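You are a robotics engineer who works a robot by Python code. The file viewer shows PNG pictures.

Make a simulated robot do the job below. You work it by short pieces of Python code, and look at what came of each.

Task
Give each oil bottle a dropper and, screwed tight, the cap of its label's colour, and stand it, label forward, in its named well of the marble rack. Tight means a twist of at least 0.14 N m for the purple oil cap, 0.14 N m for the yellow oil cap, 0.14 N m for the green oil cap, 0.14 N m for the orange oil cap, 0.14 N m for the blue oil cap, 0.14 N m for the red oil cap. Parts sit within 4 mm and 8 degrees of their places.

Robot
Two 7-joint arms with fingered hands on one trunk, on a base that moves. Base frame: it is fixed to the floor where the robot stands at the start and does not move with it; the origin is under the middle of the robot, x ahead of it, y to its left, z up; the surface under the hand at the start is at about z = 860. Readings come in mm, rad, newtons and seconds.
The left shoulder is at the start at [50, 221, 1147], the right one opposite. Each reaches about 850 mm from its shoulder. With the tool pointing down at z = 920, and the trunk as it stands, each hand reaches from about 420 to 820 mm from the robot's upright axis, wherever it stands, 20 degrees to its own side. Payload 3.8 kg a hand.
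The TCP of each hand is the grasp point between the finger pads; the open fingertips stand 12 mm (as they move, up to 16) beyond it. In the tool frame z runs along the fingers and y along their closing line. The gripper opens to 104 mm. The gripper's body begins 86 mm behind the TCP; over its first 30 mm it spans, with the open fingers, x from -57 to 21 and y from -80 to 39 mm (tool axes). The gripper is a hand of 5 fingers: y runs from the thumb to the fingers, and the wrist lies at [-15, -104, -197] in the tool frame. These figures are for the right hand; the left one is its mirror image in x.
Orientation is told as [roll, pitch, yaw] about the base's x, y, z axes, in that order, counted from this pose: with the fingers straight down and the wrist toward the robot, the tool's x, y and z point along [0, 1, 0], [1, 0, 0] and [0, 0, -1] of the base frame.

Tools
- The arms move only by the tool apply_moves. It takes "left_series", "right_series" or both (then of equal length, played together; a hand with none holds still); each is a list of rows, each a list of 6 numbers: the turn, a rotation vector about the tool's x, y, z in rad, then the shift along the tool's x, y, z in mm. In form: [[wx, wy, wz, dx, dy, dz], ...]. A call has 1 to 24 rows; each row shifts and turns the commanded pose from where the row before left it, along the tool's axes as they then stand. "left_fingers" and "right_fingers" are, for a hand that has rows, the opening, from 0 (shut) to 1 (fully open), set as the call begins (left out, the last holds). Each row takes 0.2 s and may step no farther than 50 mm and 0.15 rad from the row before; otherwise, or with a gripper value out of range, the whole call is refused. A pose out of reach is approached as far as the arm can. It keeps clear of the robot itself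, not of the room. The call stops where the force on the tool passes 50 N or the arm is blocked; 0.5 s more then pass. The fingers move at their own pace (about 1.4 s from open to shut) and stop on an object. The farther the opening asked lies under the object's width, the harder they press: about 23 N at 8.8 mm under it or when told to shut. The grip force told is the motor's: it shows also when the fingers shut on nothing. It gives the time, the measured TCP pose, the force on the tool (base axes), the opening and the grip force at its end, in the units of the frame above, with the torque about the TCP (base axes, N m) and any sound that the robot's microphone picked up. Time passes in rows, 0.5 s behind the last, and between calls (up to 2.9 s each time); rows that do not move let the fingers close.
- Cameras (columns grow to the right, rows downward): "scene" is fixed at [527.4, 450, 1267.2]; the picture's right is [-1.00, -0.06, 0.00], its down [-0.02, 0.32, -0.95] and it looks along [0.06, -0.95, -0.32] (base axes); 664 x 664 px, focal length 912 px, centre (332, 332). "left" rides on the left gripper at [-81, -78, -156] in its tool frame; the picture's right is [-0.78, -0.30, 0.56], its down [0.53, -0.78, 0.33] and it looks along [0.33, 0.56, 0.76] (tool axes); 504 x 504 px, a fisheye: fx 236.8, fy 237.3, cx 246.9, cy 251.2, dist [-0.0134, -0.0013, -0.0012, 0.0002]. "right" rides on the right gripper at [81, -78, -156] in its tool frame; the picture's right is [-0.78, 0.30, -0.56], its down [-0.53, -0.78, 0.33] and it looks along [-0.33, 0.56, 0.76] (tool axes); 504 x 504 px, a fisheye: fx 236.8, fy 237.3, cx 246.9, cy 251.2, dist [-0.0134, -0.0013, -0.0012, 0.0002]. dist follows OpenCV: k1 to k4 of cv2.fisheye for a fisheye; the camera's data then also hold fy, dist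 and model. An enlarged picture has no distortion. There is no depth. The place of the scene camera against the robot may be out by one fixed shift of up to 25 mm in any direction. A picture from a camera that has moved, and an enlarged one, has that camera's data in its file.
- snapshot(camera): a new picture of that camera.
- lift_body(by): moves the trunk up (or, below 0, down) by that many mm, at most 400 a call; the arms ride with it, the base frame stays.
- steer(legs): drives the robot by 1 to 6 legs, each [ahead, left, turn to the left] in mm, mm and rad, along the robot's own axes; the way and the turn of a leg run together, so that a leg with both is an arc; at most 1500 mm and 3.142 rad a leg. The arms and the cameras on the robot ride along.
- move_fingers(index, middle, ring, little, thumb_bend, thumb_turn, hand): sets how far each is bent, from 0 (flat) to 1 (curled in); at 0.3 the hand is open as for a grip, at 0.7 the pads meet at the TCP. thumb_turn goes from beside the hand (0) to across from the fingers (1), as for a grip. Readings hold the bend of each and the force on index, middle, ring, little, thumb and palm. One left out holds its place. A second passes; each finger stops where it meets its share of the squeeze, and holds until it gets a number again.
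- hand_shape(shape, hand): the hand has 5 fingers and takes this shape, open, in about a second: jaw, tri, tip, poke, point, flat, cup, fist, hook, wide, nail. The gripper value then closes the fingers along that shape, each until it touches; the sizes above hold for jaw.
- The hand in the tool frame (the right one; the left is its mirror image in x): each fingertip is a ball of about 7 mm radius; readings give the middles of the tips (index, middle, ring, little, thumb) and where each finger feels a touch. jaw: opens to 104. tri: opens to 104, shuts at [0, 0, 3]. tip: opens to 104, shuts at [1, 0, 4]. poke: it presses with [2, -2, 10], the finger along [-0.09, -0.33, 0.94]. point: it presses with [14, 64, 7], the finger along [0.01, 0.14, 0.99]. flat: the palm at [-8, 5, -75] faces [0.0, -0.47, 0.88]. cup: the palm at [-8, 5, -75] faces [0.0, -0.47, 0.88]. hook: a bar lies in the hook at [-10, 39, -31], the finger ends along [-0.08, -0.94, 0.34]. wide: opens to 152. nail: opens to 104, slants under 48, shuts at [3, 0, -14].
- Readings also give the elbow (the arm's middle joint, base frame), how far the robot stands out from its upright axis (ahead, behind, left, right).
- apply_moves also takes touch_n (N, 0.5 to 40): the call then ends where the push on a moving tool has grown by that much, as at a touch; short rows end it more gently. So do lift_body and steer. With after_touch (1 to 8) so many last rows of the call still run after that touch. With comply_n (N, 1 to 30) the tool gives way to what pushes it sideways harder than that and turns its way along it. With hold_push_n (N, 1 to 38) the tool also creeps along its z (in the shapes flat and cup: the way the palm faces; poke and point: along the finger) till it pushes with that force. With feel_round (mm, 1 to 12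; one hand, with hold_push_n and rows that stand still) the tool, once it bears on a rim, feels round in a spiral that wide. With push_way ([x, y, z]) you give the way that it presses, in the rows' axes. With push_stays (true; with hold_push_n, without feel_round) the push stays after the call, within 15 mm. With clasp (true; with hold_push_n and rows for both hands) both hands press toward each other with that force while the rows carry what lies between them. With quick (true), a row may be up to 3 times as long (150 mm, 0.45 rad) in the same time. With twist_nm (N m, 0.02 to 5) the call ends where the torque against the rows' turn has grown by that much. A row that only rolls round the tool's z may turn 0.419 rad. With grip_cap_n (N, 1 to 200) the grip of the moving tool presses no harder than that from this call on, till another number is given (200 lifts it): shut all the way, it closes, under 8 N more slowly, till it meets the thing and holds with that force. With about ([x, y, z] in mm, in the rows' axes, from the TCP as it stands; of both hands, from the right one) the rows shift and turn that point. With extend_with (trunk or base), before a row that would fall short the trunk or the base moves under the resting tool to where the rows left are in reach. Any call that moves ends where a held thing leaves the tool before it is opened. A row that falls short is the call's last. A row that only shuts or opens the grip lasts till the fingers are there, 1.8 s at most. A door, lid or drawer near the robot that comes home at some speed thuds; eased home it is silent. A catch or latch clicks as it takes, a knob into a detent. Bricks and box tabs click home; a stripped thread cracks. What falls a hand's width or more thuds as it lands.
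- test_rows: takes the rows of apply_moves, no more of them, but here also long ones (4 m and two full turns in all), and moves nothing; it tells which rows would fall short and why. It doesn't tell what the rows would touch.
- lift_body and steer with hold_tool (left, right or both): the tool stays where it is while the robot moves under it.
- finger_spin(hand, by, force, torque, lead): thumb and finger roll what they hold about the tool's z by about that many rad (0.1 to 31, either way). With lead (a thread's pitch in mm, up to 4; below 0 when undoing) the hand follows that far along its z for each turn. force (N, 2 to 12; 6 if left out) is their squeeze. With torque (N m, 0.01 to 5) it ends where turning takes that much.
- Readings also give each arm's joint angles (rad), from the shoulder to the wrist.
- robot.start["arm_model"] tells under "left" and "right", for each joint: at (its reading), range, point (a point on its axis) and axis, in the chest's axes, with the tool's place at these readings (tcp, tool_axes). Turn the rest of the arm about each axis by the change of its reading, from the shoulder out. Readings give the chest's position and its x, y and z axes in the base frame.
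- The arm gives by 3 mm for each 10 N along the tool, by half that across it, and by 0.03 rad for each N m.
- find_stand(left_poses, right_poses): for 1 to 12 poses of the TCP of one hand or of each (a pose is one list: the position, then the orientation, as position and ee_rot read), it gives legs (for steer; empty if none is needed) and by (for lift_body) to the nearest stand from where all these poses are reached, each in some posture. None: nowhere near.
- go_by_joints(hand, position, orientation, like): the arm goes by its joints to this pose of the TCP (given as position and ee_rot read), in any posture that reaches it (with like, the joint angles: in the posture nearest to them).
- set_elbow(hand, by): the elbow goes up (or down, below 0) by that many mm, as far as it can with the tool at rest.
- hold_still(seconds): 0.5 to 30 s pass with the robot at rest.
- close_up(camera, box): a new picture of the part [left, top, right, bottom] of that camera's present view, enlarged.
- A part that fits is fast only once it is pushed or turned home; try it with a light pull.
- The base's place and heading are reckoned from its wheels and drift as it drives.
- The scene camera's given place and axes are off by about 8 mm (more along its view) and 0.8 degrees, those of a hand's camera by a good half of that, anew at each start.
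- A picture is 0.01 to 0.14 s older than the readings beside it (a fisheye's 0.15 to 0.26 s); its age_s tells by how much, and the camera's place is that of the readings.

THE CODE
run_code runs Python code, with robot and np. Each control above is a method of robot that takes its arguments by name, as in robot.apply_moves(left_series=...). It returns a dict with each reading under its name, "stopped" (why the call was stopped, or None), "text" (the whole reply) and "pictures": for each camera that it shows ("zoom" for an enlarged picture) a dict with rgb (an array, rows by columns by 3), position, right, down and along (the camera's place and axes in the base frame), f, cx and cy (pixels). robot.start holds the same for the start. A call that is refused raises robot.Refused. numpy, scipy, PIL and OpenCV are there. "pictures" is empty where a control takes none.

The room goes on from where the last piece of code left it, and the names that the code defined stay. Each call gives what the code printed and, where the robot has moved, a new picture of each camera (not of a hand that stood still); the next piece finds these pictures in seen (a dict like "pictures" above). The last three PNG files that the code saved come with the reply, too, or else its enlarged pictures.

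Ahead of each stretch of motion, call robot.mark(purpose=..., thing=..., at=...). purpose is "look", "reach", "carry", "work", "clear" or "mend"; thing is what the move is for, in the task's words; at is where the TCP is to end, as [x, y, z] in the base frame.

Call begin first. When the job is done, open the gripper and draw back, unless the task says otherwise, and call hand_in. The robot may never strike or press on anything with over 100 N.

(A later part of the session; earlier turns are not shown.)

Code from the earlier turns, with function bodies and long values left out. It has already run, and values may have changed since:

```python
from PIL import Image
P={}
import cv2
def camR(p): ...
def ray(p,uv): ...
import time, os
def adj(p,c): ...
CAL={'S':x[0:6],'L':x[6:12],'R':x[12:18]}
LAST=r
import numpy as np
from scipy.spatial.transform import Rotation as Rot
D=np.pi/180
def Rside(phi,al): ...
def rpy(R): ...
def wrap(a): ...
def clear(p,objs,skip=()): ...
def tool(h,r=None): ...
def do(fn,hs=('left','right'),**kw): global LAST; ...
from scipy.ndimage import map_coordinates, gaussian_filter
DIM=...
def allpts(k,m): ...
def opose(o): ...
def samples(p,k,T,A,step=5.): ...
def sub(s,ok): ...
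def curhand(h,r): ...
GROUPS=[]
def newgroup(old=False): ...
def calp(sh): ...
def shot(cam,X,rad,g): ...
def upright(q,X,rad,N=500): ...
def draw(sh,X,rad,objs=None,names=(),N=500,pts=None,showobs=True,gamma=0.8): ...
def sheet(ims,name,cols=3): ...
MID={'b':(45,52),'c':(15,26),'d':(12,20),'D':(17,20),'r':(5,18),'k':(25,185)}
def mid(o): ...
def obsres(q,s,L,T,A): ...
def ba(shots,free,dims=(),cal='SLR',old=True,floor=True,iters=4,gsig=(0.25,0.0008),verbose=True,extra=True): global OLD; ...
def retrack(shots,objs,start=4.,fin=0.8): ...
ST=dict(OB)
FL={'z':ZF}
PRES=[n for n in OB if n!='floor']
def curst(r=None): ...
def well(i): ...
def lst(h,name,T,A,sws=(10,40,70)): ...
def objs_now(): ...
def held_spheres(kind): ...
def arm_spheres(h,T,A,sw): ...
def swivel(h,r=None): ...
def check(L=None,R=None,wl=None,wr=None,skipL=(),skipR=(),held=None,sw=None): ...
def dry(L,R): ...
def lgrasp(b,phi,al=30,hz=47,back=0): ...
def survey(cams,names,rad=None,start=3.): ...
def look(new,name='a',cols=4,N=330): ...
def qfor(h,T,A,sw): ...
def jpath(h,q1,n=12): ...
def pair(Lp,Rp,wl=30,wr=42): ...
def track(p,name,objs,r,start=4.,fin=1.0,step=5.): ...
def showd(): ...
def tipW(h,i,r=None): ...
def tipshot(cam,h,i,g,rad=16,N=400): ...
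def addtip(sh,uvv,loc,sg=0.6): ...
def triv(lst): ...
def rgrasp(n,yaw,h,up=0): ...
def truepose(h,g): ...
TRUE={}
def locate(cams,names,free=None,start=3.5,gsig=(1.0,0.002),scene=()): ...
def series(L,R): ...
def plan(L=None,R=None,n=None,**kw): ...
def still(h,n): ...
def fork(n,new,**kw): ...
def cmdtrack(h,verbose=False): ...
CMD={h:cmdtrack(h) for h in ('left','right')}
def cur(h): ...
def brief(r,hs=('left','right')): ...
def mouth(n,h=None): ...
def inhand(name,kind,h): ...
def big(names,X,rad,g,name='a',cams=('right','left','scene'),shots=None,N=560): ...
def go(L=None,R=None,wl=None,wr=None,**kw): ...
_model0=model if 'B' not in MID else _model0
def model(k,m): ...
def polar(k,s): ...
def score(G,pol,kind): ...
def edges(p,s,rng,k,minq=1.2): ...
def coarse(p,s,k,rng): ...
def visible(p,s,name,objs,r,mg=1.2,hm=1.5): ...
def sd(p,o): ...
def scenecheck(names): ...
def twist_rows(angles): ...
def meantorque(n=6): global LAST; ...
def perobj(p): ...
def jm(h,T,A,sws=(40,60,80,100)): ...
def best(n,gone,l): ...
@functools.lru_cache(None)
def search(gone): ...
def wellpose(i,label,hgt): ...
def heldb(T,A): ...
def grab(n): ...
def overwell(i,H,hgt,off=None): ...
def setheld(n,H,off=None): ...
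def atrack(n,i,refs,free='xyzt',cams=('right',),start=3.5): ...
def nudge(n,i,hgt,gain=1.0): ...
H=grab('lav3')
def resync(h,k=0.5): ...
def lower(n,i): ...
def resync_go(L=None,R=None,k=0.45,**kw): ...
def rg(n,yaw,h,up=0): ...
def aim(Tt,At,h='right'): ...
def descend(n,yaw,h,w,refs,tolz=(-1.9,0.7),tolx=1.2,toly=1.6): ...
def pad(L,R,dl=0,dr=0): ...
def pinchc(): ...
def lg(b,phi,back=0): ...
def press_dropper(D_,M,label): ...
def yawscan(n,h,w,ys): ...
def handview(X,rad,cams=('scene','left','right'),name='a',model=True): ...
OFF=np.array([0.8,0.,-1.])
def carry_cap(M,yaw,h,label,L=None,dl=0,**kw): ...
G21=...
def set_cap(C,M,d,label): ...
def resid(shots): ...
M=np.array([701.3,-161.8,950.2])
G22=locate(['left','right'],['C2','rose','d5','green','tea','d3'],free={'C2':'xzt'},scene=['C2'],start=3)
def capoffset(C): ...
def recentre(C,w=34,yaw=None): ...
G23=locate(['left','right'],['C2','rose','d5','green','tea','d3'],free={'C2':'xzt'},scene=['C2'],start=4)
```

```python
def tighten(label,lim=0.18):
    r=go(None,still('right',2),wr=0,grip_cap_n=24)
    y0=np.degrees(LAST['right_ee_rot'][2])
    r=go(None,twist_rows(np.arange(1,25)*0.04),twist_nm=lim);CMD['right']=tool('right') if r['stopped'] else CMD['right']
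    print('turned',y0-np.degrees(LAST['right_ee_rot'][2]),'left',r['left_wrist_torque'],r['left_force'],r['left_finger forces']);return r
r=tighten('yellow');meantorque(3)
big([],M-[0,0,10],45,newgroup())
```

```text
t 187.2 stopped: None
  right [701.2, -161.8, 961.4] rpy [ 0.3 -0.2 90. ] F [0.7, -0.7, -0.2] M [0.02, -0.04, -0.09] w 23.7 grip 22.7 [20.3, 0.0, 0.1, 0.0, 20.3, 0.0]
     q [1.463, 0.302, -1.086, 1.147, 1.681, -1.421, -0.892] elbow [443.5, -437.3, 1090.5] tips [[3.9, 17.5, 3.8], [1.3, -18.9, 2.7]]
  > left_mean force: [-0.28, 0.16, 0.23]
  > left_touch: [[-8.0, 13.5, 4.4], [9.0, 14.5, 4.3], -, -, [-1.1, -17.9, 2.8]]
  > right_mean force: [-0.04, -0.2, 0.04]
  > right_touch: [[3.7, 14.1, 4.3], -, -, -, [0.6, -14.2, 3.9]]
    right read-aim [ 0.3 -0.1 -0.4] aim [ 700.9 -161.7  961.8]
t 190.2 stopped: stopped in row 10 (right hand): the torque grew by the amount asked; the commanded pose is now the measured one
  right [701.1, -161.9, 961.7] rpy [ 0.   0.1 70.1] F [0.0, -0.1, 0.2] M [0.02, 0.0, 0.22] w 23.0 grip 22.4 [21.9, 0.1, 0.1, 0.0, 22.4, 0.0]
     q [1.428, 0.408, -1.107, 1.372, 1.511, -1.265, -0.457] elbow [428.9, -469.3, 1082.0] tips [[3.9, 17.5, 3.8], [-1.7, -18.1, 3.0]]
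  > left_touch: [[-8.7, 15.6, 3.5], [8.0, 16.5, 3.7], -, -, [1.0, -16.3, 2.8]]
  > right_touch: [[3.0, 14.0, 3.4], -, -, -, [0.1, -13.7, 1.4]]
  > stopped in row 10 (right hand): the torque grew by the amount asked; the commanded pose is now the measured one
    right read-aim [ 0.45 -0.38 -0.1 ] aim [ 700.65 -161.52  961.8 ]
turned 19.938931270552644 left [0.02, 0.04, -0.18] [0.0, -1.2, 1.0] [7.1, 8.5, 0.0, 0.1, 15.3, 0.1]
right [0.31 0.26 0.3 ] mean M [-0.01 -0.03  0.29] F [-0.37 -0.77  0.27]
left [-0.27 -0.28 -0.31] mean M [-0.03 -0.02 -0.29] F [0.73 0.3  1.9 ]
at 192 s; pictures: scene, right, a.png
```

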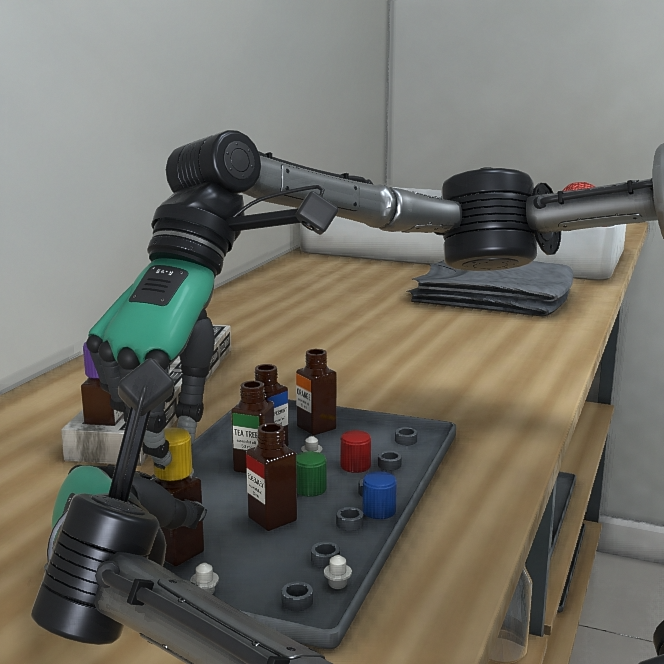

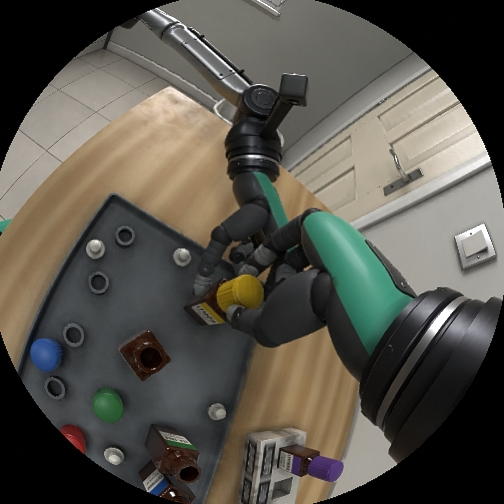

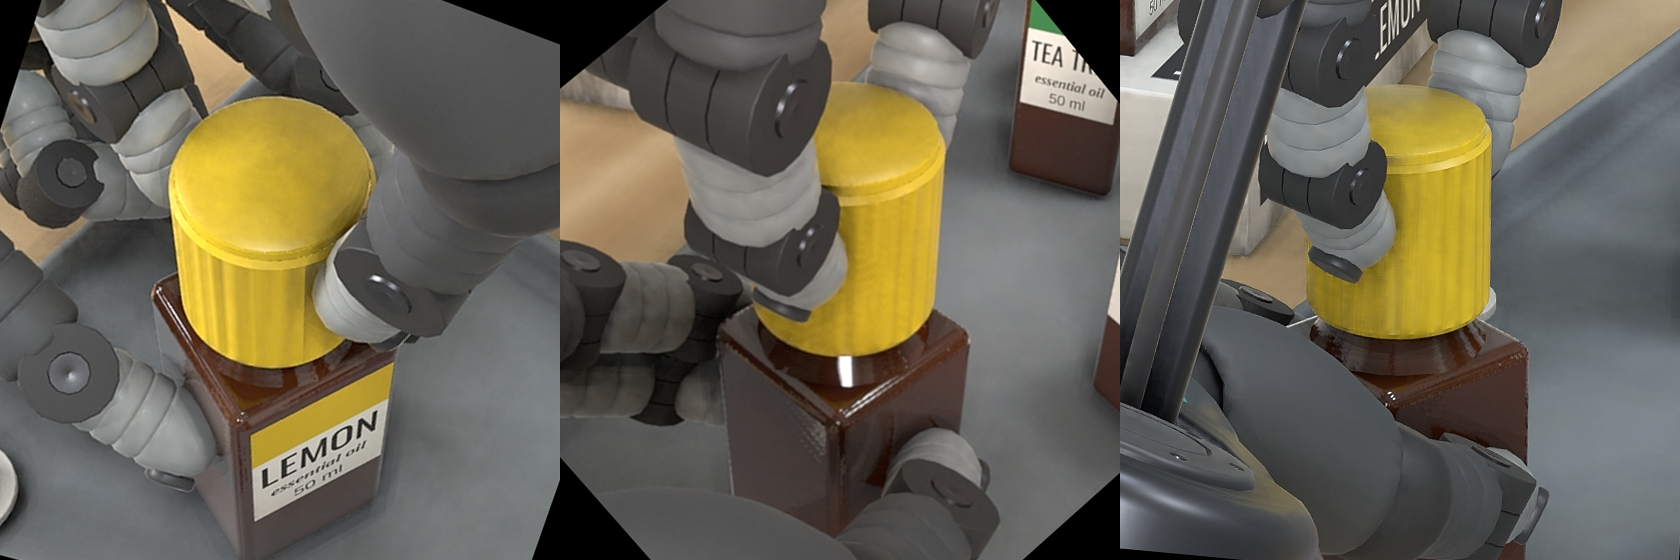

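```python
def left_off(label,back=38):
    TL,AL=cur('left');L,_=plan(L=[(TL-AL[:,2]*back+[0,0,5],AL)],vmax=20);L=still('left',2)+L
    robot.mark(purpose='clear',thing=f'{label} oil bottle (left hand lets go)',at=L[-1][0].round().tolist())
    return resync_go(L,None,wl=54)
def capped(old,new,yaw):
    T,A=tool('right');ST[new]=dict(k='E',xy=(T+OFF)[:2].copy(),z=FL['z'],tilt=np.zeros(2),yaw=yaw)
    for n in old: PRES.remove(n)
    PRES.append(new)
def measure_capped(n,refs,yaws=None,cams=('left','right')):
    new=locate(list(cams),[n]+refs,free={n:'xyzt'},scene=[n],start=4)
    new=locate(list(cams),[n]+refs,free={n:'xyzt'},scene=[n],start=2.2);resid(new)
    big([n],mid(ST[n]),62,new[0]['g'],shots=new);return new
r=left_off('lemon');capped(['C2','lemon2'],'lemon3',-133.)
G24=measure_capped('lemon3',['rose','d5','green','tea','d3'])
```

```text
t 194.4 stopped: None
  left [717.5, -129.2, 933.9] rpy [-62.9   0.  -26.8] F [0.4, 0.2, 0.4] M [0.0, 0.02, -0.03] w 54.5 grip 0.2 [0.0, 0.0, 0.0, 0.1, 0.0, 0.0]
     q [1.103, 0.73, -1.038, 1.372, 2.161, -0.801, 0.089] elbow [419.9, 246.3, 1022.5] tips [[-7.9, 34.2, 3.8], [8.1, 34.2, 4.5], [-0.5, -34.5, 2.9]]
  > right_touch: [[-0.6, 13.6, 3.8], -, -, -, [3.4, -14.3, 3.0]]
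    left read-aim [-1.06  0.21  0.31] aim [ 718.56 -129.41  933.59]
left true [ 718.37 -130.07  933.04] minus read [ 0.87 -0.87 -0.86] [ 0.11 -0.01 -0.2 ] n [('lemon3', 92), ('rose', 166), ('green', 18), ('tea', 29), ('d3', 63)]
right true [ 701.84 -162.81  961.22] minus read [ 0.54 -1.01 -0.38] [ 0.09 -0.02  0.12] n [('lemon3', 79), ('rose', 101), ('d5', 42), ('green', 53), ('tea', 67), ('d3', 50)]
lemon3 [ 701.66 -161.78] z 865.26 yaw -140.8 tilt [ 0.03 -0.02] sd [0.08 0.15 0.35 0.08 0.   0.  ]
left true [ 718.33 -129.98  932.92] minus read [ 0.83 -0.78 -0.98] [ 0.03 -0.07  0.04] n [('lemon3', 93), ('rose', 167), ('green', 14), ('tea', 30), ('d3', 62)]
right true [ 701.84 -162.81  961.22] minus read [ 0.54 -1.01 -0.38] [ 0.09 -0.02  0.12] n [('lemon3', 85), ('rose', 101), ('d5', 42), ('green', 53), ('tea', 67), ('d3', 50)]
lemon3 [ 701.79 -161.96] z 865.16 yaw -141.1 tilt [-0.1  -0.06] sd [0.08 0.15 0.31 0.08 0.   0.  ]
[('L', 'lemon3', 93, 0.09), ('L', 'rose', 167, 0.14), ('L', 'green', 14, 0.07), ('L', 'tea', 30, 0.2), ('L', 'd3', 62, 0.05), ('R', 'lemon3', 85, 0.11), ('R', 'rose', 101, 0.21), ('R', 'd5', 42, 0.09), ('R', 'green', 53, 0.06), ('R', 'tea', 67, 0.18), ('R', 'd3', 50, 0.06), ('S', 'lemon3', 215, 0.06)]
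at 194 s; pictures: scene, left, a.png
```

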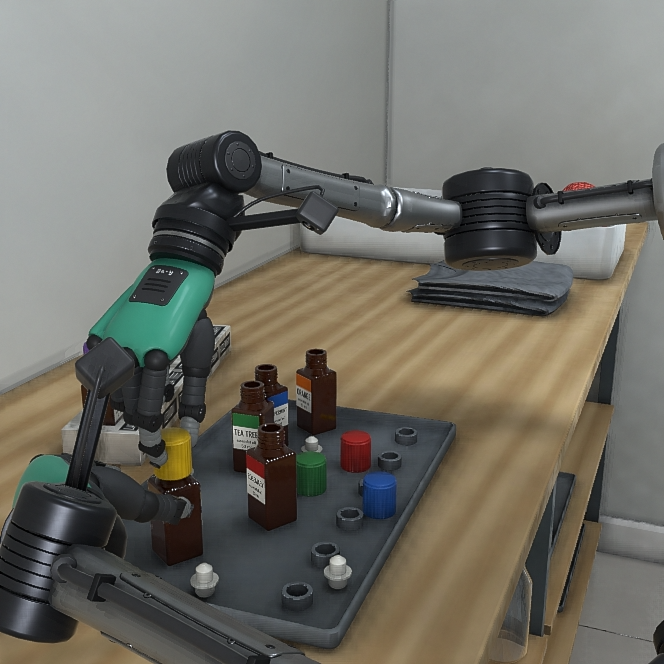

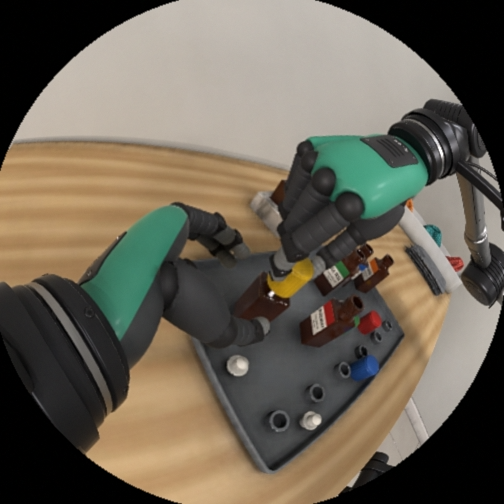

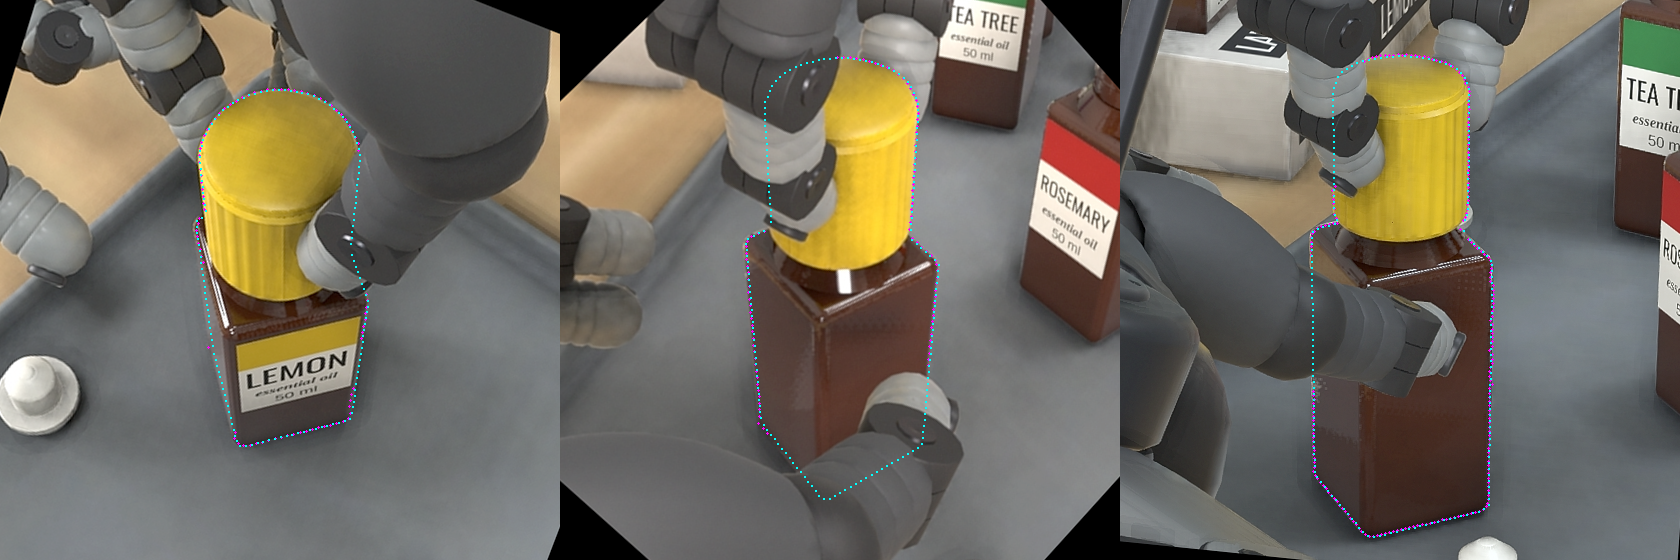

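```python
OFF=np.array([0.3,0.,-1.3])
def carry_bottle(n,i,label,via,L=None,lift=45,hgt=5,run=True):
    global H
    H=grab(n);Tw,Aw=overwell(i,H,hgt);T0,A0_=cur('right');z=T0[2]+lift
    pts=[T0[:2]]+[np.array(v,float) for v in via]+[Tw[:2]];s=np.r_[0,np.cumsum(np.linalg.norm(np.diff(pts,axis=0),axis=1))]
    rv=Rot.from_matrix(Aw@A0_.T).as_rotvec()
    way=[(np.r_[p,z],Rot.from_rotvec(rv*min(1,k/s[-1]*1.0)).as_matrix()@A0_) for p,k in zip(pts,s)]+[(Tw,Aw)]
    _,R=plan(R=way,blend=min(25,lift*0.45),vmax=32)
    if L: L,R=pad(L,R)
    O={k:v for k,v in objs_now().items() if k!=n};print('to',Tw,np.degrees(rpy(Aw)),len(R))
    check(L,R,skipR=[n,'floor'],skipL=['floor']);print('bottle',[(round(c[0]),c[1]) for c in [clear(heldb(*p),O,['floor']) for p in R]])
    if dry(L,R) and run:
        robot.mark(purpose='carry',thing=f'{label} oil bottle to its well',at=Tw.round().tolist())
        resync_go(L,R,k=0.7);setheld(n,H);return True
Tl,Al=lgrasp('rose',-116,27,46);Tl=np.array([770.,-45.,988.]);Al=Rside(-120,27)
for y in (30,45,60,75): print(y,pair((Tl,Al),rgrasp('d3',y,19),54,38))
L,_=plan(L=[(Tl,Al)],vmax=25)
if carry_bottle('lemon3',2,'lemon',[(752,-400)],L=L): G25=atrack('lemon3',2,['d5','tea','orange'])
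```

```text
30 (54, array([ -0., -34.,   3.,   7.]), array([  6.,  30., -90.,  15.]))
45 (54, array([ -0., -34.,   3.,   7.]), array([  6.,  30., -90.,  15.]))
60 (51, array([ -0., -34.,   3.,   7.]), array([-12.,  32., -90.,  15.]))
75 (49, array([ -0., -34.,   3.,   7.]), array([-28.,  27., -90.,  15.]))
to [ 812.77 -419.52  995.61] [ 0.16  0.01 26.03] 14
left sw 68 clear [(27, 'lemon3'), (37, 'lemon3'), (55, 'lemon3'), (73, 'lemon3'), (92, 'lemon3'), (106, 'lemon3'), (113, 'lemon3'), (115, 'lemon3'), (115, 'lemon3'), (115, 'lemon3'), (115, 'lemon3'), (115, 'lemon3'), (115, 'lemon3'), (115, 'lemon3')] 
   joint margin [0.69, 0.67, 0.63, 0.59, 0.56, 0.53, 0.52, 0.52, 0.52, 0.52, 0.52, 0.52, 0.52, 0.52]
right sw 68 clear [(56, 'rose'), (68, 'rose'), (73, 'rose'), (76, 'rose'), (77, 'tea'), (66, 'tea'), (66, 'tea'), (62, 'lav3'), (48, 'lav3'), (43, 'lav3'), (36, 'lav3'), (37, 'lav3'), (36, 'lav3'), (34, 'lav3')] 
   joint margin [0.74, 0.71, 0.69, 0.7, 0.71, 0.72, 0.73, 0.74, 0.75, 0.77, 0.79, 0.81, 0.82, 0.83]
hand-hand [35, 49, 69, 96, 131, 167, 201, 232, 263, 293, 309, 319, 322, 322]
bottle [(31, 'd3'), (37, 'd3'), (43, 'rose'), (39, 'rose'), (26, 'd5'), (21, 'd5'), (22, 'd5'), (31, 'rack'), (25, 'rack'), (19, 'rack'), (17, 'rack'), (15, 'rack'), (9, 'rack'), (6, 'rack')]
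['every row is in reach']
t 197.7 stopped: None
  left [770.5, -45.0, 986.3] rpy [-63.2   0.2 -30.1] F [-0.3, 0.3, 1.4] M [0.02, 0.05, 0.02] w 54.5 grip 0.1 [0.1, 0.1, 0.1, 0.0, 0.1, 0.0]
     q [1.281, 0.67, -0.977, 0.977, 2.26, -1.175, -0.063] elbow [447.7, 228.5, 1054.7] tips [[-7.9, 34.2, 3.8], [8.3, 34.4, 4.1], [-0.5, -34.5, 2.9]]
  right [811.6, -423.5, 995.8] rpy [-0.1 -0.1 25.7] F [0.3, -1.1, -0.5] M [0.03, 0.03, 0.02] w 20.5 grip 23.2 [22.5, 0.0, 0.0, 0.1, 22.4, 0.0]
     q [1.536, 0.627, -1.045, 1.019, 1.36, -1.211, -0.234] elbow [403.7, -523.2, 1116.1] tips [[0.3, 18.5, 4.1], [-0.6, -17.5, 3.4]]
  > right_touch: [[0.2, 14.6, 4.2], -, -, -, [-1.6, -13.8, 4.0]]
    left read-aim [ 0.5  0.  -1.7] aim [770. -45. 988.]
    right read-aim [-1.17 -3.98  0.19] aim [ 812.77 -419.52  995.61]
true-read [ 0.95 -0.48 -0.86] [('R', 'lemon3', 77), ('R', 'rack', 285), ('R', 'd5', 44), ('R', 'tea', 59), ('R', 'orange', 75), ('S', 'lemon3', 152), ('S', 'rack', 527)]
lemon3 off well [ 0.65 -4.93] foot over top 5.99 yaw err 3.84 tilt [-1.08 -0.23] sd [0.15 0.21 0.46 0.1  0.   0.  ]
at 198 s; pictures: scene, right, left, a.png
```

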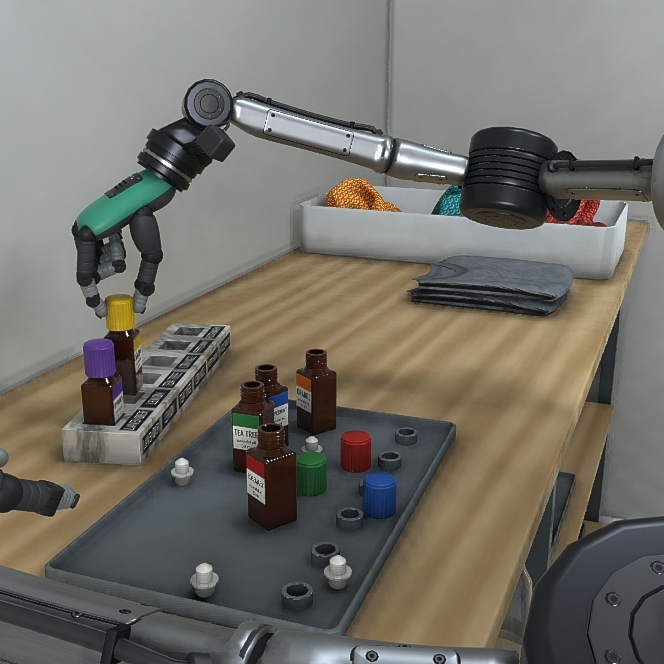

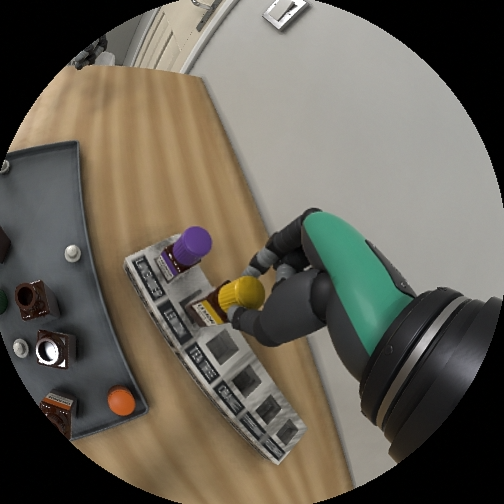

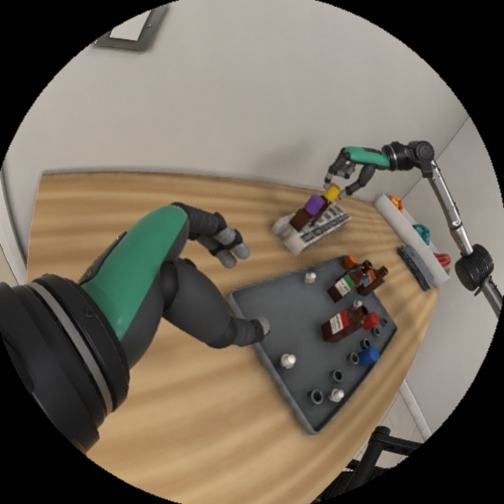

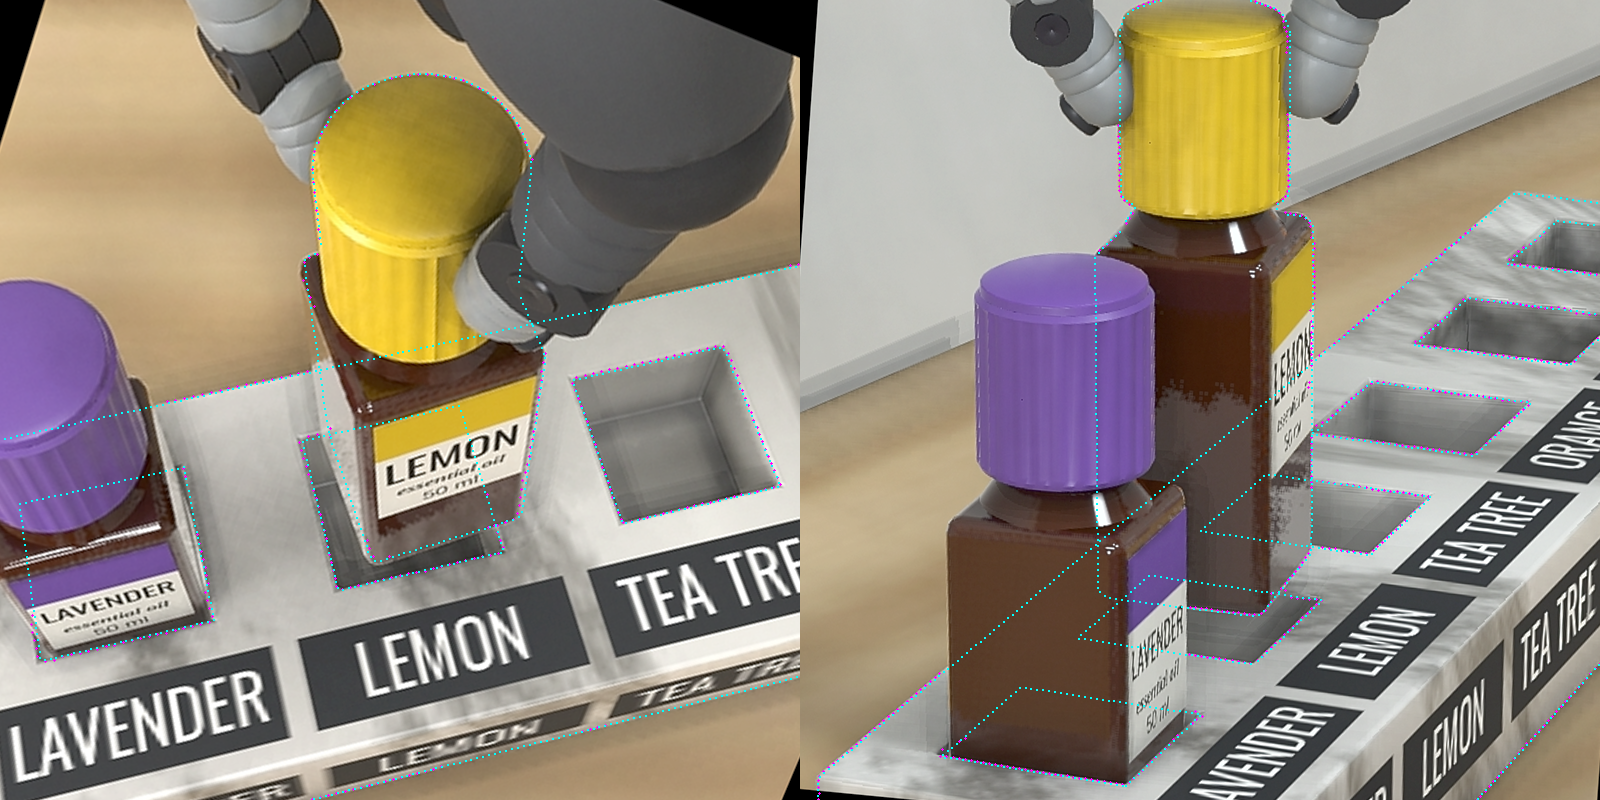

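```python
def lower(n,i):
    T0,A0_=cur('right');dxy=np.r_[(well(i)-ST[n]['xy'])*0.8,0];h0=ST[n]['z']-ST['rack']['z']-DIM['k_h'];z0=tool('right')[0][2]
    zs=[0.5,h0,h0+3]+[h0+z for z in (7,12,16,19.5,22,24,26,27.5)]
    R=[(T0+dxy+[0,0,-z],A0_) for z in zs];r=go(None,R,touch_n=4);d=z0-tool('right')[0][2]-h0;print('depth in well',d);return d
def lined(n,i):
    o=ST[n];return np.abs(o['xy']-well(i)).max()<1.3 and abs(wrap((o['yaw']-ST['rack']['yaw']-180)*D))<1.8*D and np.abs(o['tilt']).max()<1.2*D
def seat(n,i,label,refs,cams=('right',)):
    global H
    if not lined(n,i):
        H=grab(n);off=TRUE['right'][0]-tool('right')[0];_,R=plan(R=[nudge(n,i,3.5)],n=3)
        robot.mark(purpose='carry',thing=f'{label} oil bottle to its well',at=R[-1][0].round().tolist())
        go(None,R);setheld(n,H,off);atrack(n,i,refs,cams=cams)
    if lined(n,i):
        H=grab(n);off=TRUE['right'][0]-tool('right')[0]
        robot.mark(purpose='carry',thing=f'{label} oil bottle into its well',at=(cur('right')[0]-[0,0,26]).round().tolist())
        lower(n,i);setheld(n,H,off);atrack(n,i,refs,cams=cams)
seat('lemon3',2,'lemon',['d5','tea','orange'])
```

```text
t 198.5 stopped: None
  right [810.9, -417.5, 993.9] rpy [ 0.9 -0.4 22.2] F [0.2, 0.0, -1.6] M [0.03, 0.0, 0.0] w 20.5 grip 23.0 [22.4, 0.1, 0.0, 0.1, 22.4, 0.0]
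     q [1.524, 0.637, -1.049, 1.059, 1.33, -1.196, -0.136] elbow [402.1, -526.0, 1112.9] tips [[0.3, 18.5, 4.1], [-0.6, -17.5, 3.4]]
  > right_touch: [[0.2, 14.4, 4.5], -, -, -, [-1.0, -13.7, 3.2]]
    right read-aim [-0.65  1.59  0.66] aim [ 811.55 -419.09  993.24]
true-read [ 0.05  0.63 -0.18] [('R', 'lemon3', 101), ('R', 'rack', 247), ('R', 'd5', 48), ('R', 'tea', 57), ('R', 'orange', 73), ('S', 'lemon3', 106), ('S', 'rack', 517)]
lemon3 off well [-2.99  2.1 ] foot over top 3.63 yaw err 1.53 tilt [0.86 1.96] sd [0.13 0.12 0.47 0.1  0.   0.  ]
at 199 s; pictures: scene, right, a.png
```

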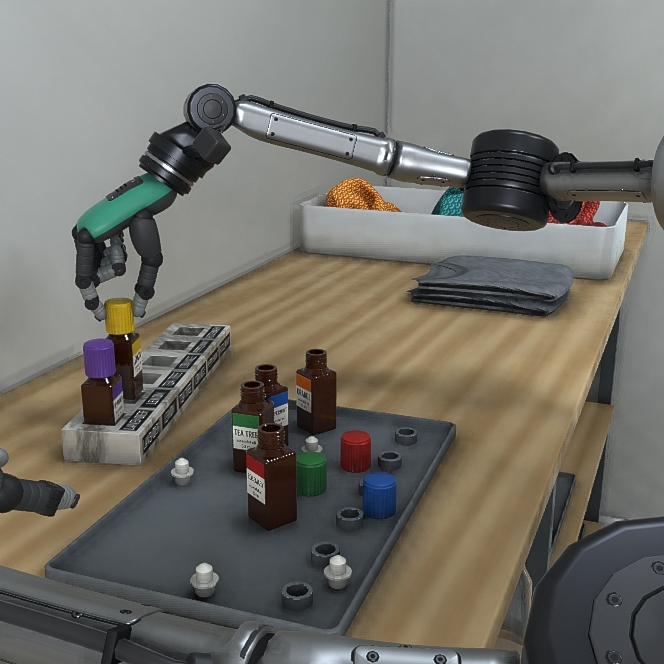

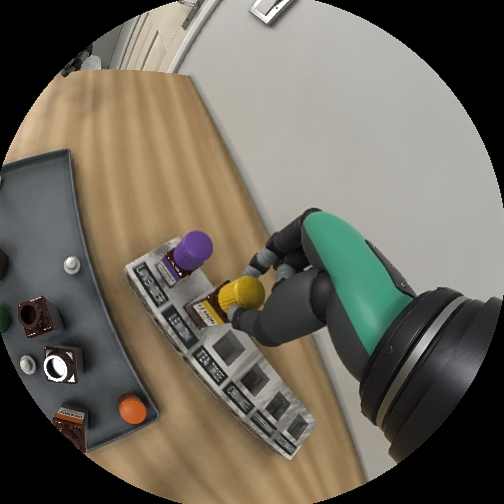

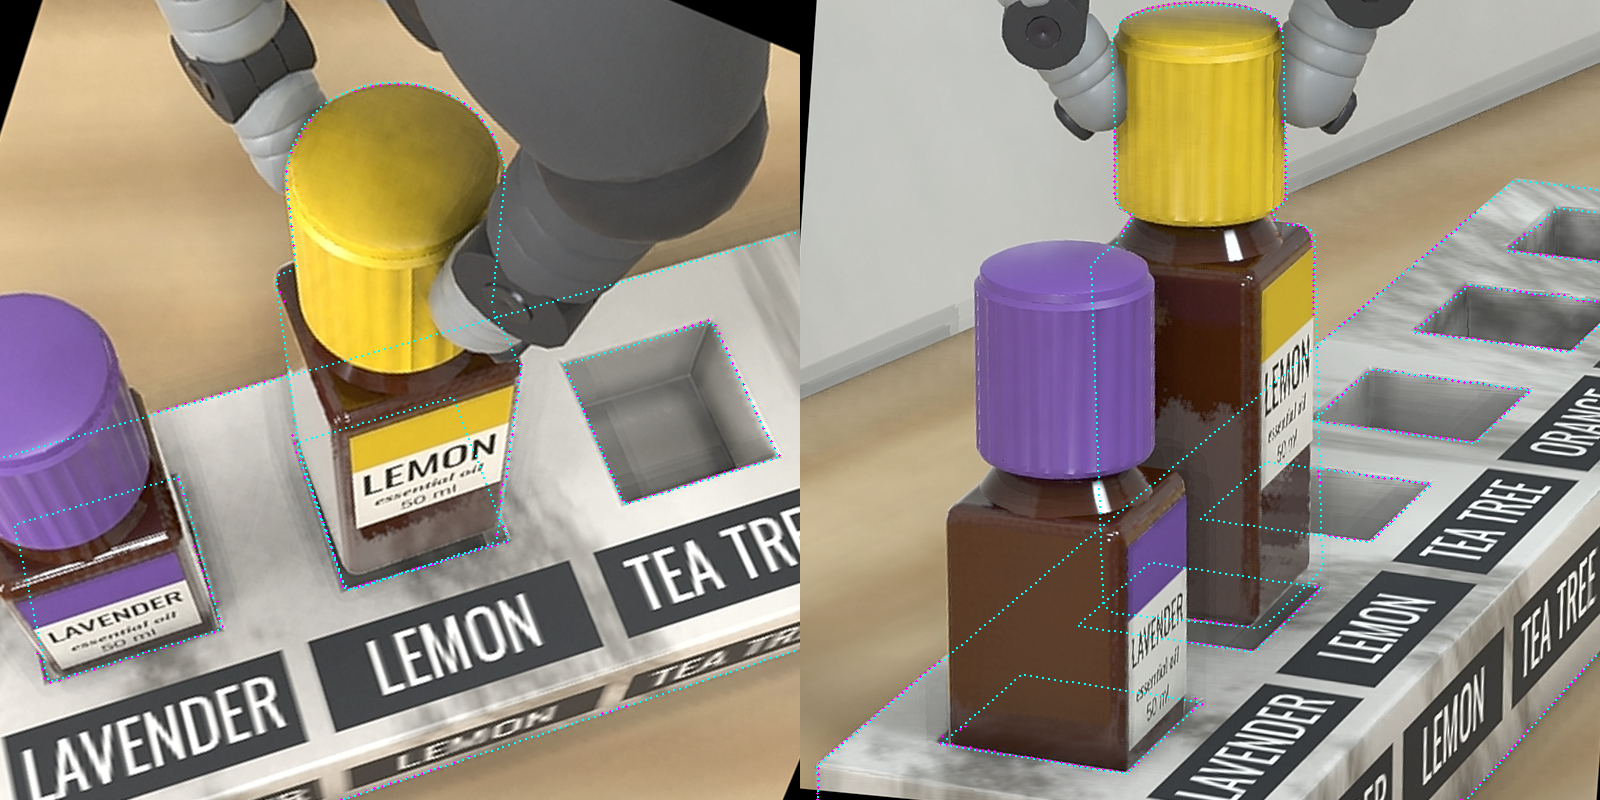

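```python
def onface(q,uv,n):
    T,A=opose(ST[n]);c,d=ray(q,uv);c=(c-T)@A;d=d@A;return c+d*(DIM['b_a']-c[0])/d[0]
q=adj(P['S6'],CAL['S'])
for n,uvs in [('ora',[(395,247),(478,284),(478,405),(398,372),(394,184),(477,221)]),('tea',[(43,472),(48,597),(41,404),(189,423)]),('pep',[(347,349),(349,466),(346,281)])]:
    print(n,[onface(q,uv,n)[1:].round(1).tolist() for uv in uvs])
Image.fromarray(P['S6']['rgb'][150:450,360:660]).resize((900,900),Image.BICUBIC).save('a.png')
```

```text
ora [[-14.6, 48.0], [13.0, 49.4], [12.8, 25.1], [-14.1, 22.7], [-14.7, 60.7], [12.8, 61.8]]
tea [[-14.0, 48.1], [-13.8, 25.0], [-13.9, 60.6], [13.5, 61.3]]
pep [[14.0, 47.8], [14.1, 25.0], [14.0, 61.0]]
at 199 s; pictures: a.png
```

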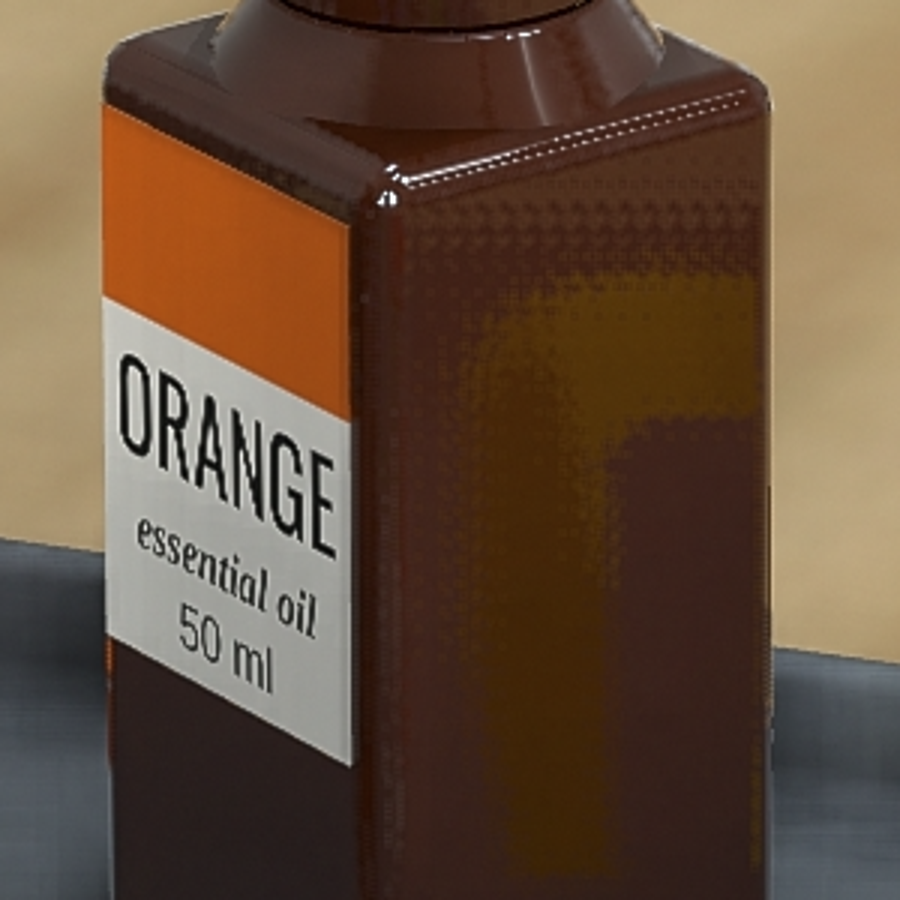

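```python
src11=r'''
def lrect(z0,z1): return np.array([[15.55,-13.8,z0],[15.55,13.8,z0],[15.55,13.8,z1],[15.55,-13.8,z1]])
def model(k,m):
    if k=='B': return _model0('b',m)[0]+[p+[0,0,m['b_H']-m['d_h1']] for p in _model0('D',m)[0]],[lrect(24.4,48.4),lrect(48.4,61.1)]
    if k=='E': return _model0('b',m)[0][:2]+[p+[0,0,m['e_z']] for p in _model0('c',m)[0]],[lrect(24.4,48.4),lrect(48.4,61.1)]
    if k=='b': a,b=_model0('b',m);return a,b+[lrect(24.4,48.4),lrect(48.4,61.1)]
    if k=='D': return _model0('d',m)[0][1:],[]
    return _model0(k,m)
def polar(k,s):
    if k not in 'bBE': return np.full(len(s['a']),k.lower())
    N=len(allpts(k,DIM));n=sum(len(p) for p in model(k,DIM)[0][:2 if k=='E' else 3])
    p=np.where(s['a']<n,'b',{'B':'d','E':'c','b':'b'}[k]);p[s['a']>=N-8]='d';p[s['a']>=N-4]='c';return p
if not hasattr(visible,'wrapped'): _visible0=visible
def visible(p,s,name,objs,r,**kw):
    ok=_visible0(p,s,name,objs,r,**kw);o=objs[name]
    if o['k'] in 'bBE':
        T,A=opose(o);v=p['position']-T-A@[15,0,40];N=len(allpts(o['k'],DIM))
        if v@A[:,0]/np.linalg.norm(v)<0.18: ok&=s['a']<N-8
    return ok
visible.wrapped=True
'''
open('vis4.py','w').write(src11);exec(src11)
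setheld('lemon3',H,np.array([0.05,0.6,-0.2]));G26=atrack('lemon3',2,['d5','tea','orange','lav3'],start=2.2,cams=('right','left'));resid(G26)
```

```text
true-read [ 0.18  0.1  -0.34] [('R', 'lemon3', 140), ('R', 'rack', 242), ('R', 'd5', 48), ('R', 'tea', 57), ('R', 'orange', 73), ('R', 'lav3', 180), ('L', 'lemon3', 65), ('L', 'rack', 282), ('L', 'd5', 38), ('L', 'tea', 134), ('L', 'orange', 37), ('L', 'lav3', 82), ('S', 'lemon3', 242), ('S', 'rack', 526)]
lemon3 off well [-0.55  1.81] foot over top 4.05 yaw err 1.29 tilt [-0.69 -0.15] sd [0.14 0.16 0.34 0.11 0.   0.  ]
[('R', 'lemon3', 140, 0.15), ('R', 'rack', 242, 0.15), ('R', 'd5', 48, 0.21), ('R', 'tea', 57, 0.36), ('R', 'orange', 73, 0.07), ('R', 'lav3', 180, 0.31), ('L', 'lemon3', 65, 0.48), ('L', 'rack', 282, 0.29), ('L', 'd5', 38, 0.1), ('L', 'tea', 134, 0.24), ('L', 'orange', 37, 0.16), ('L', 'lav3', 82, 0.12), ('S', 'lemon3', 242, 0.19), ('S', 'rack', 526, 0.11)]
at 199 s; pictures: none, as the robot has not moved
```

```python
big(['lemon3','rack'],np.r_[well(2),925],60,G26[0]['g'],cams=['right','left','scene'],shots=G26,N=620)
```

```text
at 199 s; pictures: a.png
```

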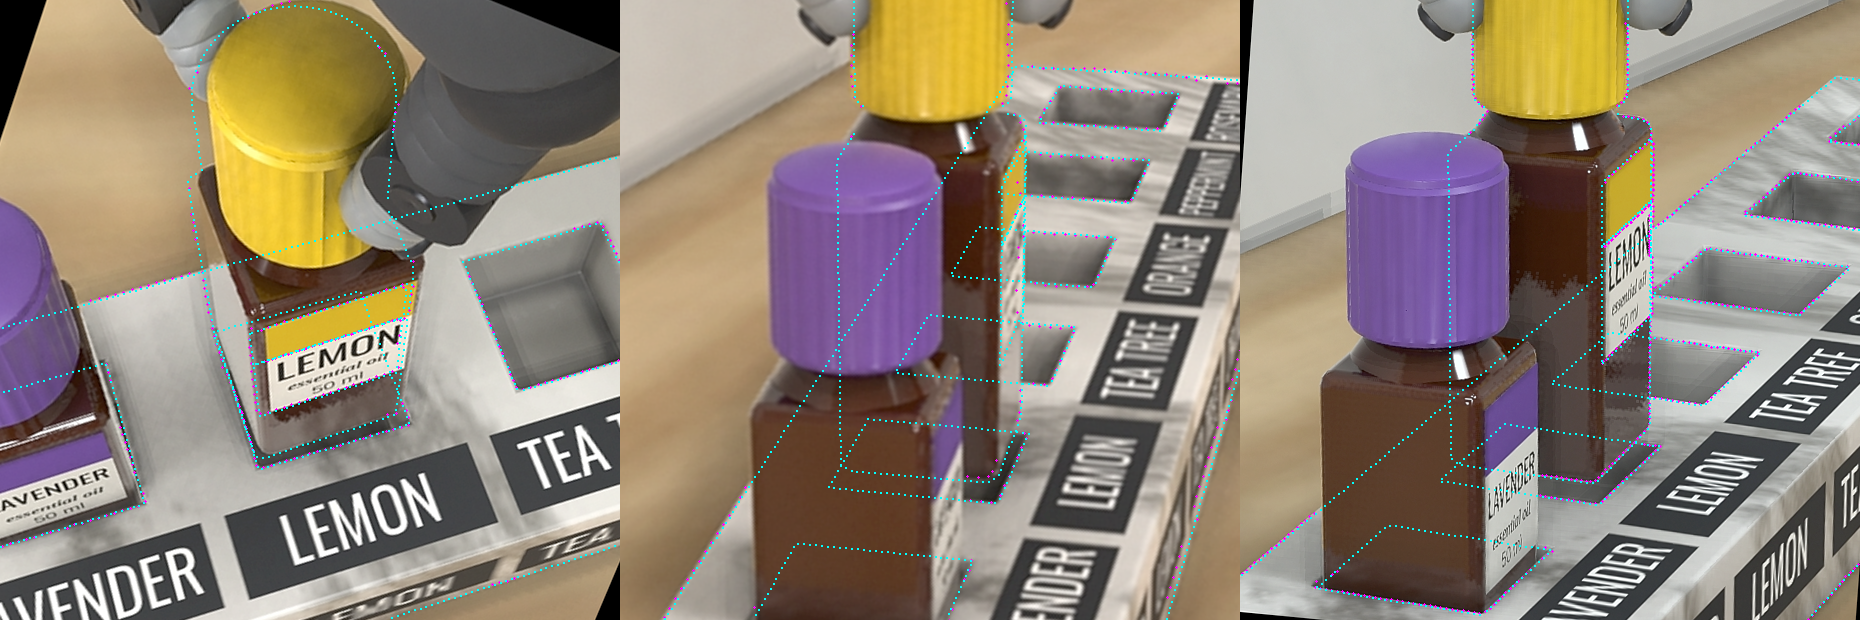

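```python
src12=r'''
from scipy.optimize import minimize
def tight(shots,rng):
    for sh in shots:
        q=calp(sh);q['_g']=sh['p'].setdefault('_g',gaussian_filter(sh['p']['rgb'].astype(np.float32),(1.1,1.1,0)));n=sh['main'];sh['obs']={}
        oo={m:ST[m] for m in sh.setdefault('objs',list(PRES))};o=ST[n]
        if (mid(o)-q['position'])@q['along']<30: continue
        s=samples(q,o['k'],*opose(o));s=sub(s,visible(q,s,n,oo,GROUPS[sh['g']]['r']))
        if len(s['a'])<10: continue
        px=q['f']/np.median((s['X']-q['position'])@q['along']);e,ok=edges(q,s,max(3,rng*px),o['k'])
        s['e']=s['uv']+s['n']*e[:,None];s=sub(s,ok);s['px']=np.full(ok.sum(),px)
        if ok.sum()>=10: sh['obs'][n]=s
def fit3d(shots,n,what='xyzt',spread=2.5,starts=14):
    o=ST[n];o.setdefault('tilt',np.zeros(2));T0,A0_=opose(o);c0=mid(o) if o['k'] not in 'BE' else T0+A0_[:,2]*60;V=[]
    for sh in shots:
        if sh['main']!=n: continue
        q=calp(sh);oo={m:ST[m] for m in sh.setdefault('objs',list(PRES))}
        s=samples(q,o['k'],T0,A0_,6);s=sub(s,visible(q,s,n,oo,GROUPS[sh['g']]['r'],mg=2.,hm=2.))
        if len(s['a'])<10: continue
        px=q['f']/np.median((s['X']-q['position'])@q['along']);Gs=[]
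        for mm in (0.7,0.25):
            sg=max(1.1,mm*px);g=cv2.GaussianBlur(q['rgb'].astype(np.float32),(0,0),sg);Gs.append(np.concatenate([np.gradient(g,axis=1),np.gradient(g,axis=0)],2)*sg)
        V.append((q,camR(q),s,Gs,polar(o['k'],s)))
    if not V: return
    L=60. if o['k'] in 'bBE' else 18.;mask=np.array([1,1,'z' in what,'t' in what,'t' in what,'y' in what],float)
    def mv(x): x=x*mask;return Rot.from_rotvec([x[3]/L,x[4]/L,x[5]/20.]).as_matrix(),x[:3]
    def cost(x,lv):
        R_,t=mv(x);tot=0
        for q,Rc,s,Gs,pol in V:
            c=((s['X']-c0)@R_.T+c0+t-q['position'])@Rc;u=(q['f']*c[:,:2]/c[:,2:]+[q['cx']-0.5,q['cy']-0.5]).clip(0,Gs[0].shape[0]-1.01)
            i=u.astype(int);f=u-i;g=Gs[lv];a,b=f[:,:1],f[:,1:]
            G=g[i[:,1],i[:,0]]*(1-a)*(1-b)+g[i[:,1],i[:,0]+1]*a*(1-b)+g[i[:,1]+1,i[:,0]]*(1-a)*b+g[i[:,1]+1,i[:,0]+1]*a*b
            tot+=np.sqrt(score(G[:,:3]*s['n'][:,:1]+G[:,3:]*s['n'][:,1:],pol,s['kind'])+1).sum()/np.sqrt(len(pol))
        return -tot+0.02*(x**2).sum()
    rs=np.random.RandomState(1);best=[]
    for k in range(starts):
        x=rs.randn(6)*spread*np.array([.7,.7,.5,.35,.35,.35])*(k>0)
        x=minimize(cost,x,args=(0,),method='BFGS',options=dict(eps=0.05,maxiter=15)).x
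        r=minimize(cost,x,args=(1,),method='BFGS',options=dict(eps=0.03,maxiter=15));best.append((r.fun,r.x))
    best.sort(key=lambda b:b[0]);R_,t=mv(best[0][1]);To=R_@(T0-c0)+c0+t;Ao=R_@A0_
    ax=np.cross([0,0,1],Ao[:,2]);tl=ax/max(np.linalg.norm(ax),1e-9)*np.arcsin(np.linalg.norm(ax));R2=Rot.from_rotvec(-tl).as_matrix()@Ao
    o['xy'][:]=To[:2];o['tilt'][:]=tl[:2]
    if 'z' in what: o['z']=To[2]
    if 'y' in what: o['yaw']=np.degrees(np.arctan2(R2[1,0],R2[0,0]))
KW=dict(cal='',old=False,floor=False,gsig=(1.2,0.002),verbose=False,extra=False)
def solve(new,free,start=3.5):
    refs=[s for s in new if s['main'] not in free and s['c']!='S']
    retrack(refs,PRES,start,0.7);refs_=[s for s in refs if s['obs']]
    if refs_:
        ba(refs_,{},**KW)
        for rg in (1.,0.6): tight(refs,rg);ba([s for s in refs if s['obs']],{},**KW)
    for n,w in free.items(): fit3d(new,n,w)
    for rg in (0.7,0.5): tight(new,rg);sdv=ba([s for s in new if s['obs']],free,**KW)
    return sdv
def report(new,cams,free,sdv):
    g=new[0]['g']
    for h in cams:
        T,A=truepose(h,g);TRUE[h]=(T,A,LAST['t']);T0,A0=tool(h)
        print(h,'true',T,'minus read',T-T0,np.degrees(Rot.from_matrix(A@A0.T).as_rotvec()))
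    resid(new)
    for n in free:
        o=ST[n];print(n,o['xy'],'z',round(o['z'],2),'yaw',round(o.get('yaw',0),1),'tilt',np.degrees(o.get('tilt',[0,0])))
def locate(cams,names,free=None,start=3.5,scene=(),rackat=None):
    free=free or {};g=newgroup();new=[]
    for c in list(cams)+['scene']:
        for n in (names if c!='scene' else scene):
            X,rad=(mid(ST[n]),MID[ST[n]['k']][1]) if n!='rack' else (np.r_[well(rackat),893],70)
            sh=shot(c,X,rad,g)
            if sh: sh['main']=n;new.append(sh)
    sdv=solve(new,free,start);report(new,cams,free,sdv);return new
def atrack(n,i,refs,cams=('right',),start=3.5):
    new=locate(cams,[n,'rack']+refs,{n:'xyzt'},start,scene=[n],rackat=i);o=ST[n]
    print('==',n,'off well',o['xy']-well(i),'foot over top',round(o['z']-ST['rack']['z']-DIM['k_h'],2),'yaw err',round(wrap((o['yaw']-ST['rack']['yaw']-180)*D)/D,2),'tilt',np.degrees(o['tilt']))
    big([n,'rack'],np.r_[well(i),o['z']+42],68,new[0]['g'],cams=['right','scene'],shots=new,N=800);return new
'''
open('fit.py','w').write(src12);exec(src12)
t0=time.time();G26=atrack('lemon3',2,['d5','tea','orange'],cams=('right','left'));print(time.time()-t0)
```

```text
right true [ 811.   -416.96  993.52] minus read [ 0.1   0.54 -0.38] [-0.04  0.12  0.08]
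left true [770.64 -45.65 985.7 ] minus read [ 0.24 -0.65 -0.6 ] [-0.08 -0.01 -0.07]
[('R', 'lemon3', 177, 0.18), ('R', 'rack', 216, 0.15), ('R', 'd5', 48, 0.14), ('R', 'tea', 59, 0.32), ('R', 'orange', 73, 0.04), ('L', 'lemon3', 60, 0.27), ('L', 'rack', 308, 0.31), ('L', 'd5', 37, 0.09), ('L', 'tea', 139, 0.27), ('L', 'orange', 37, 0.13), ('S', 'lemon3', 263, 0.23)]
lemon3 [ 812.92 -417.9 ] z 896.65 yaw 178.3 tilt [0.15 0.33]
== lemon3 off well [-0.74  0.78] foot over top 3.39 yaw err 3.25 tilt [0.15 0.33]
33.478251218795776
at 199 s; pictures: a.png
```

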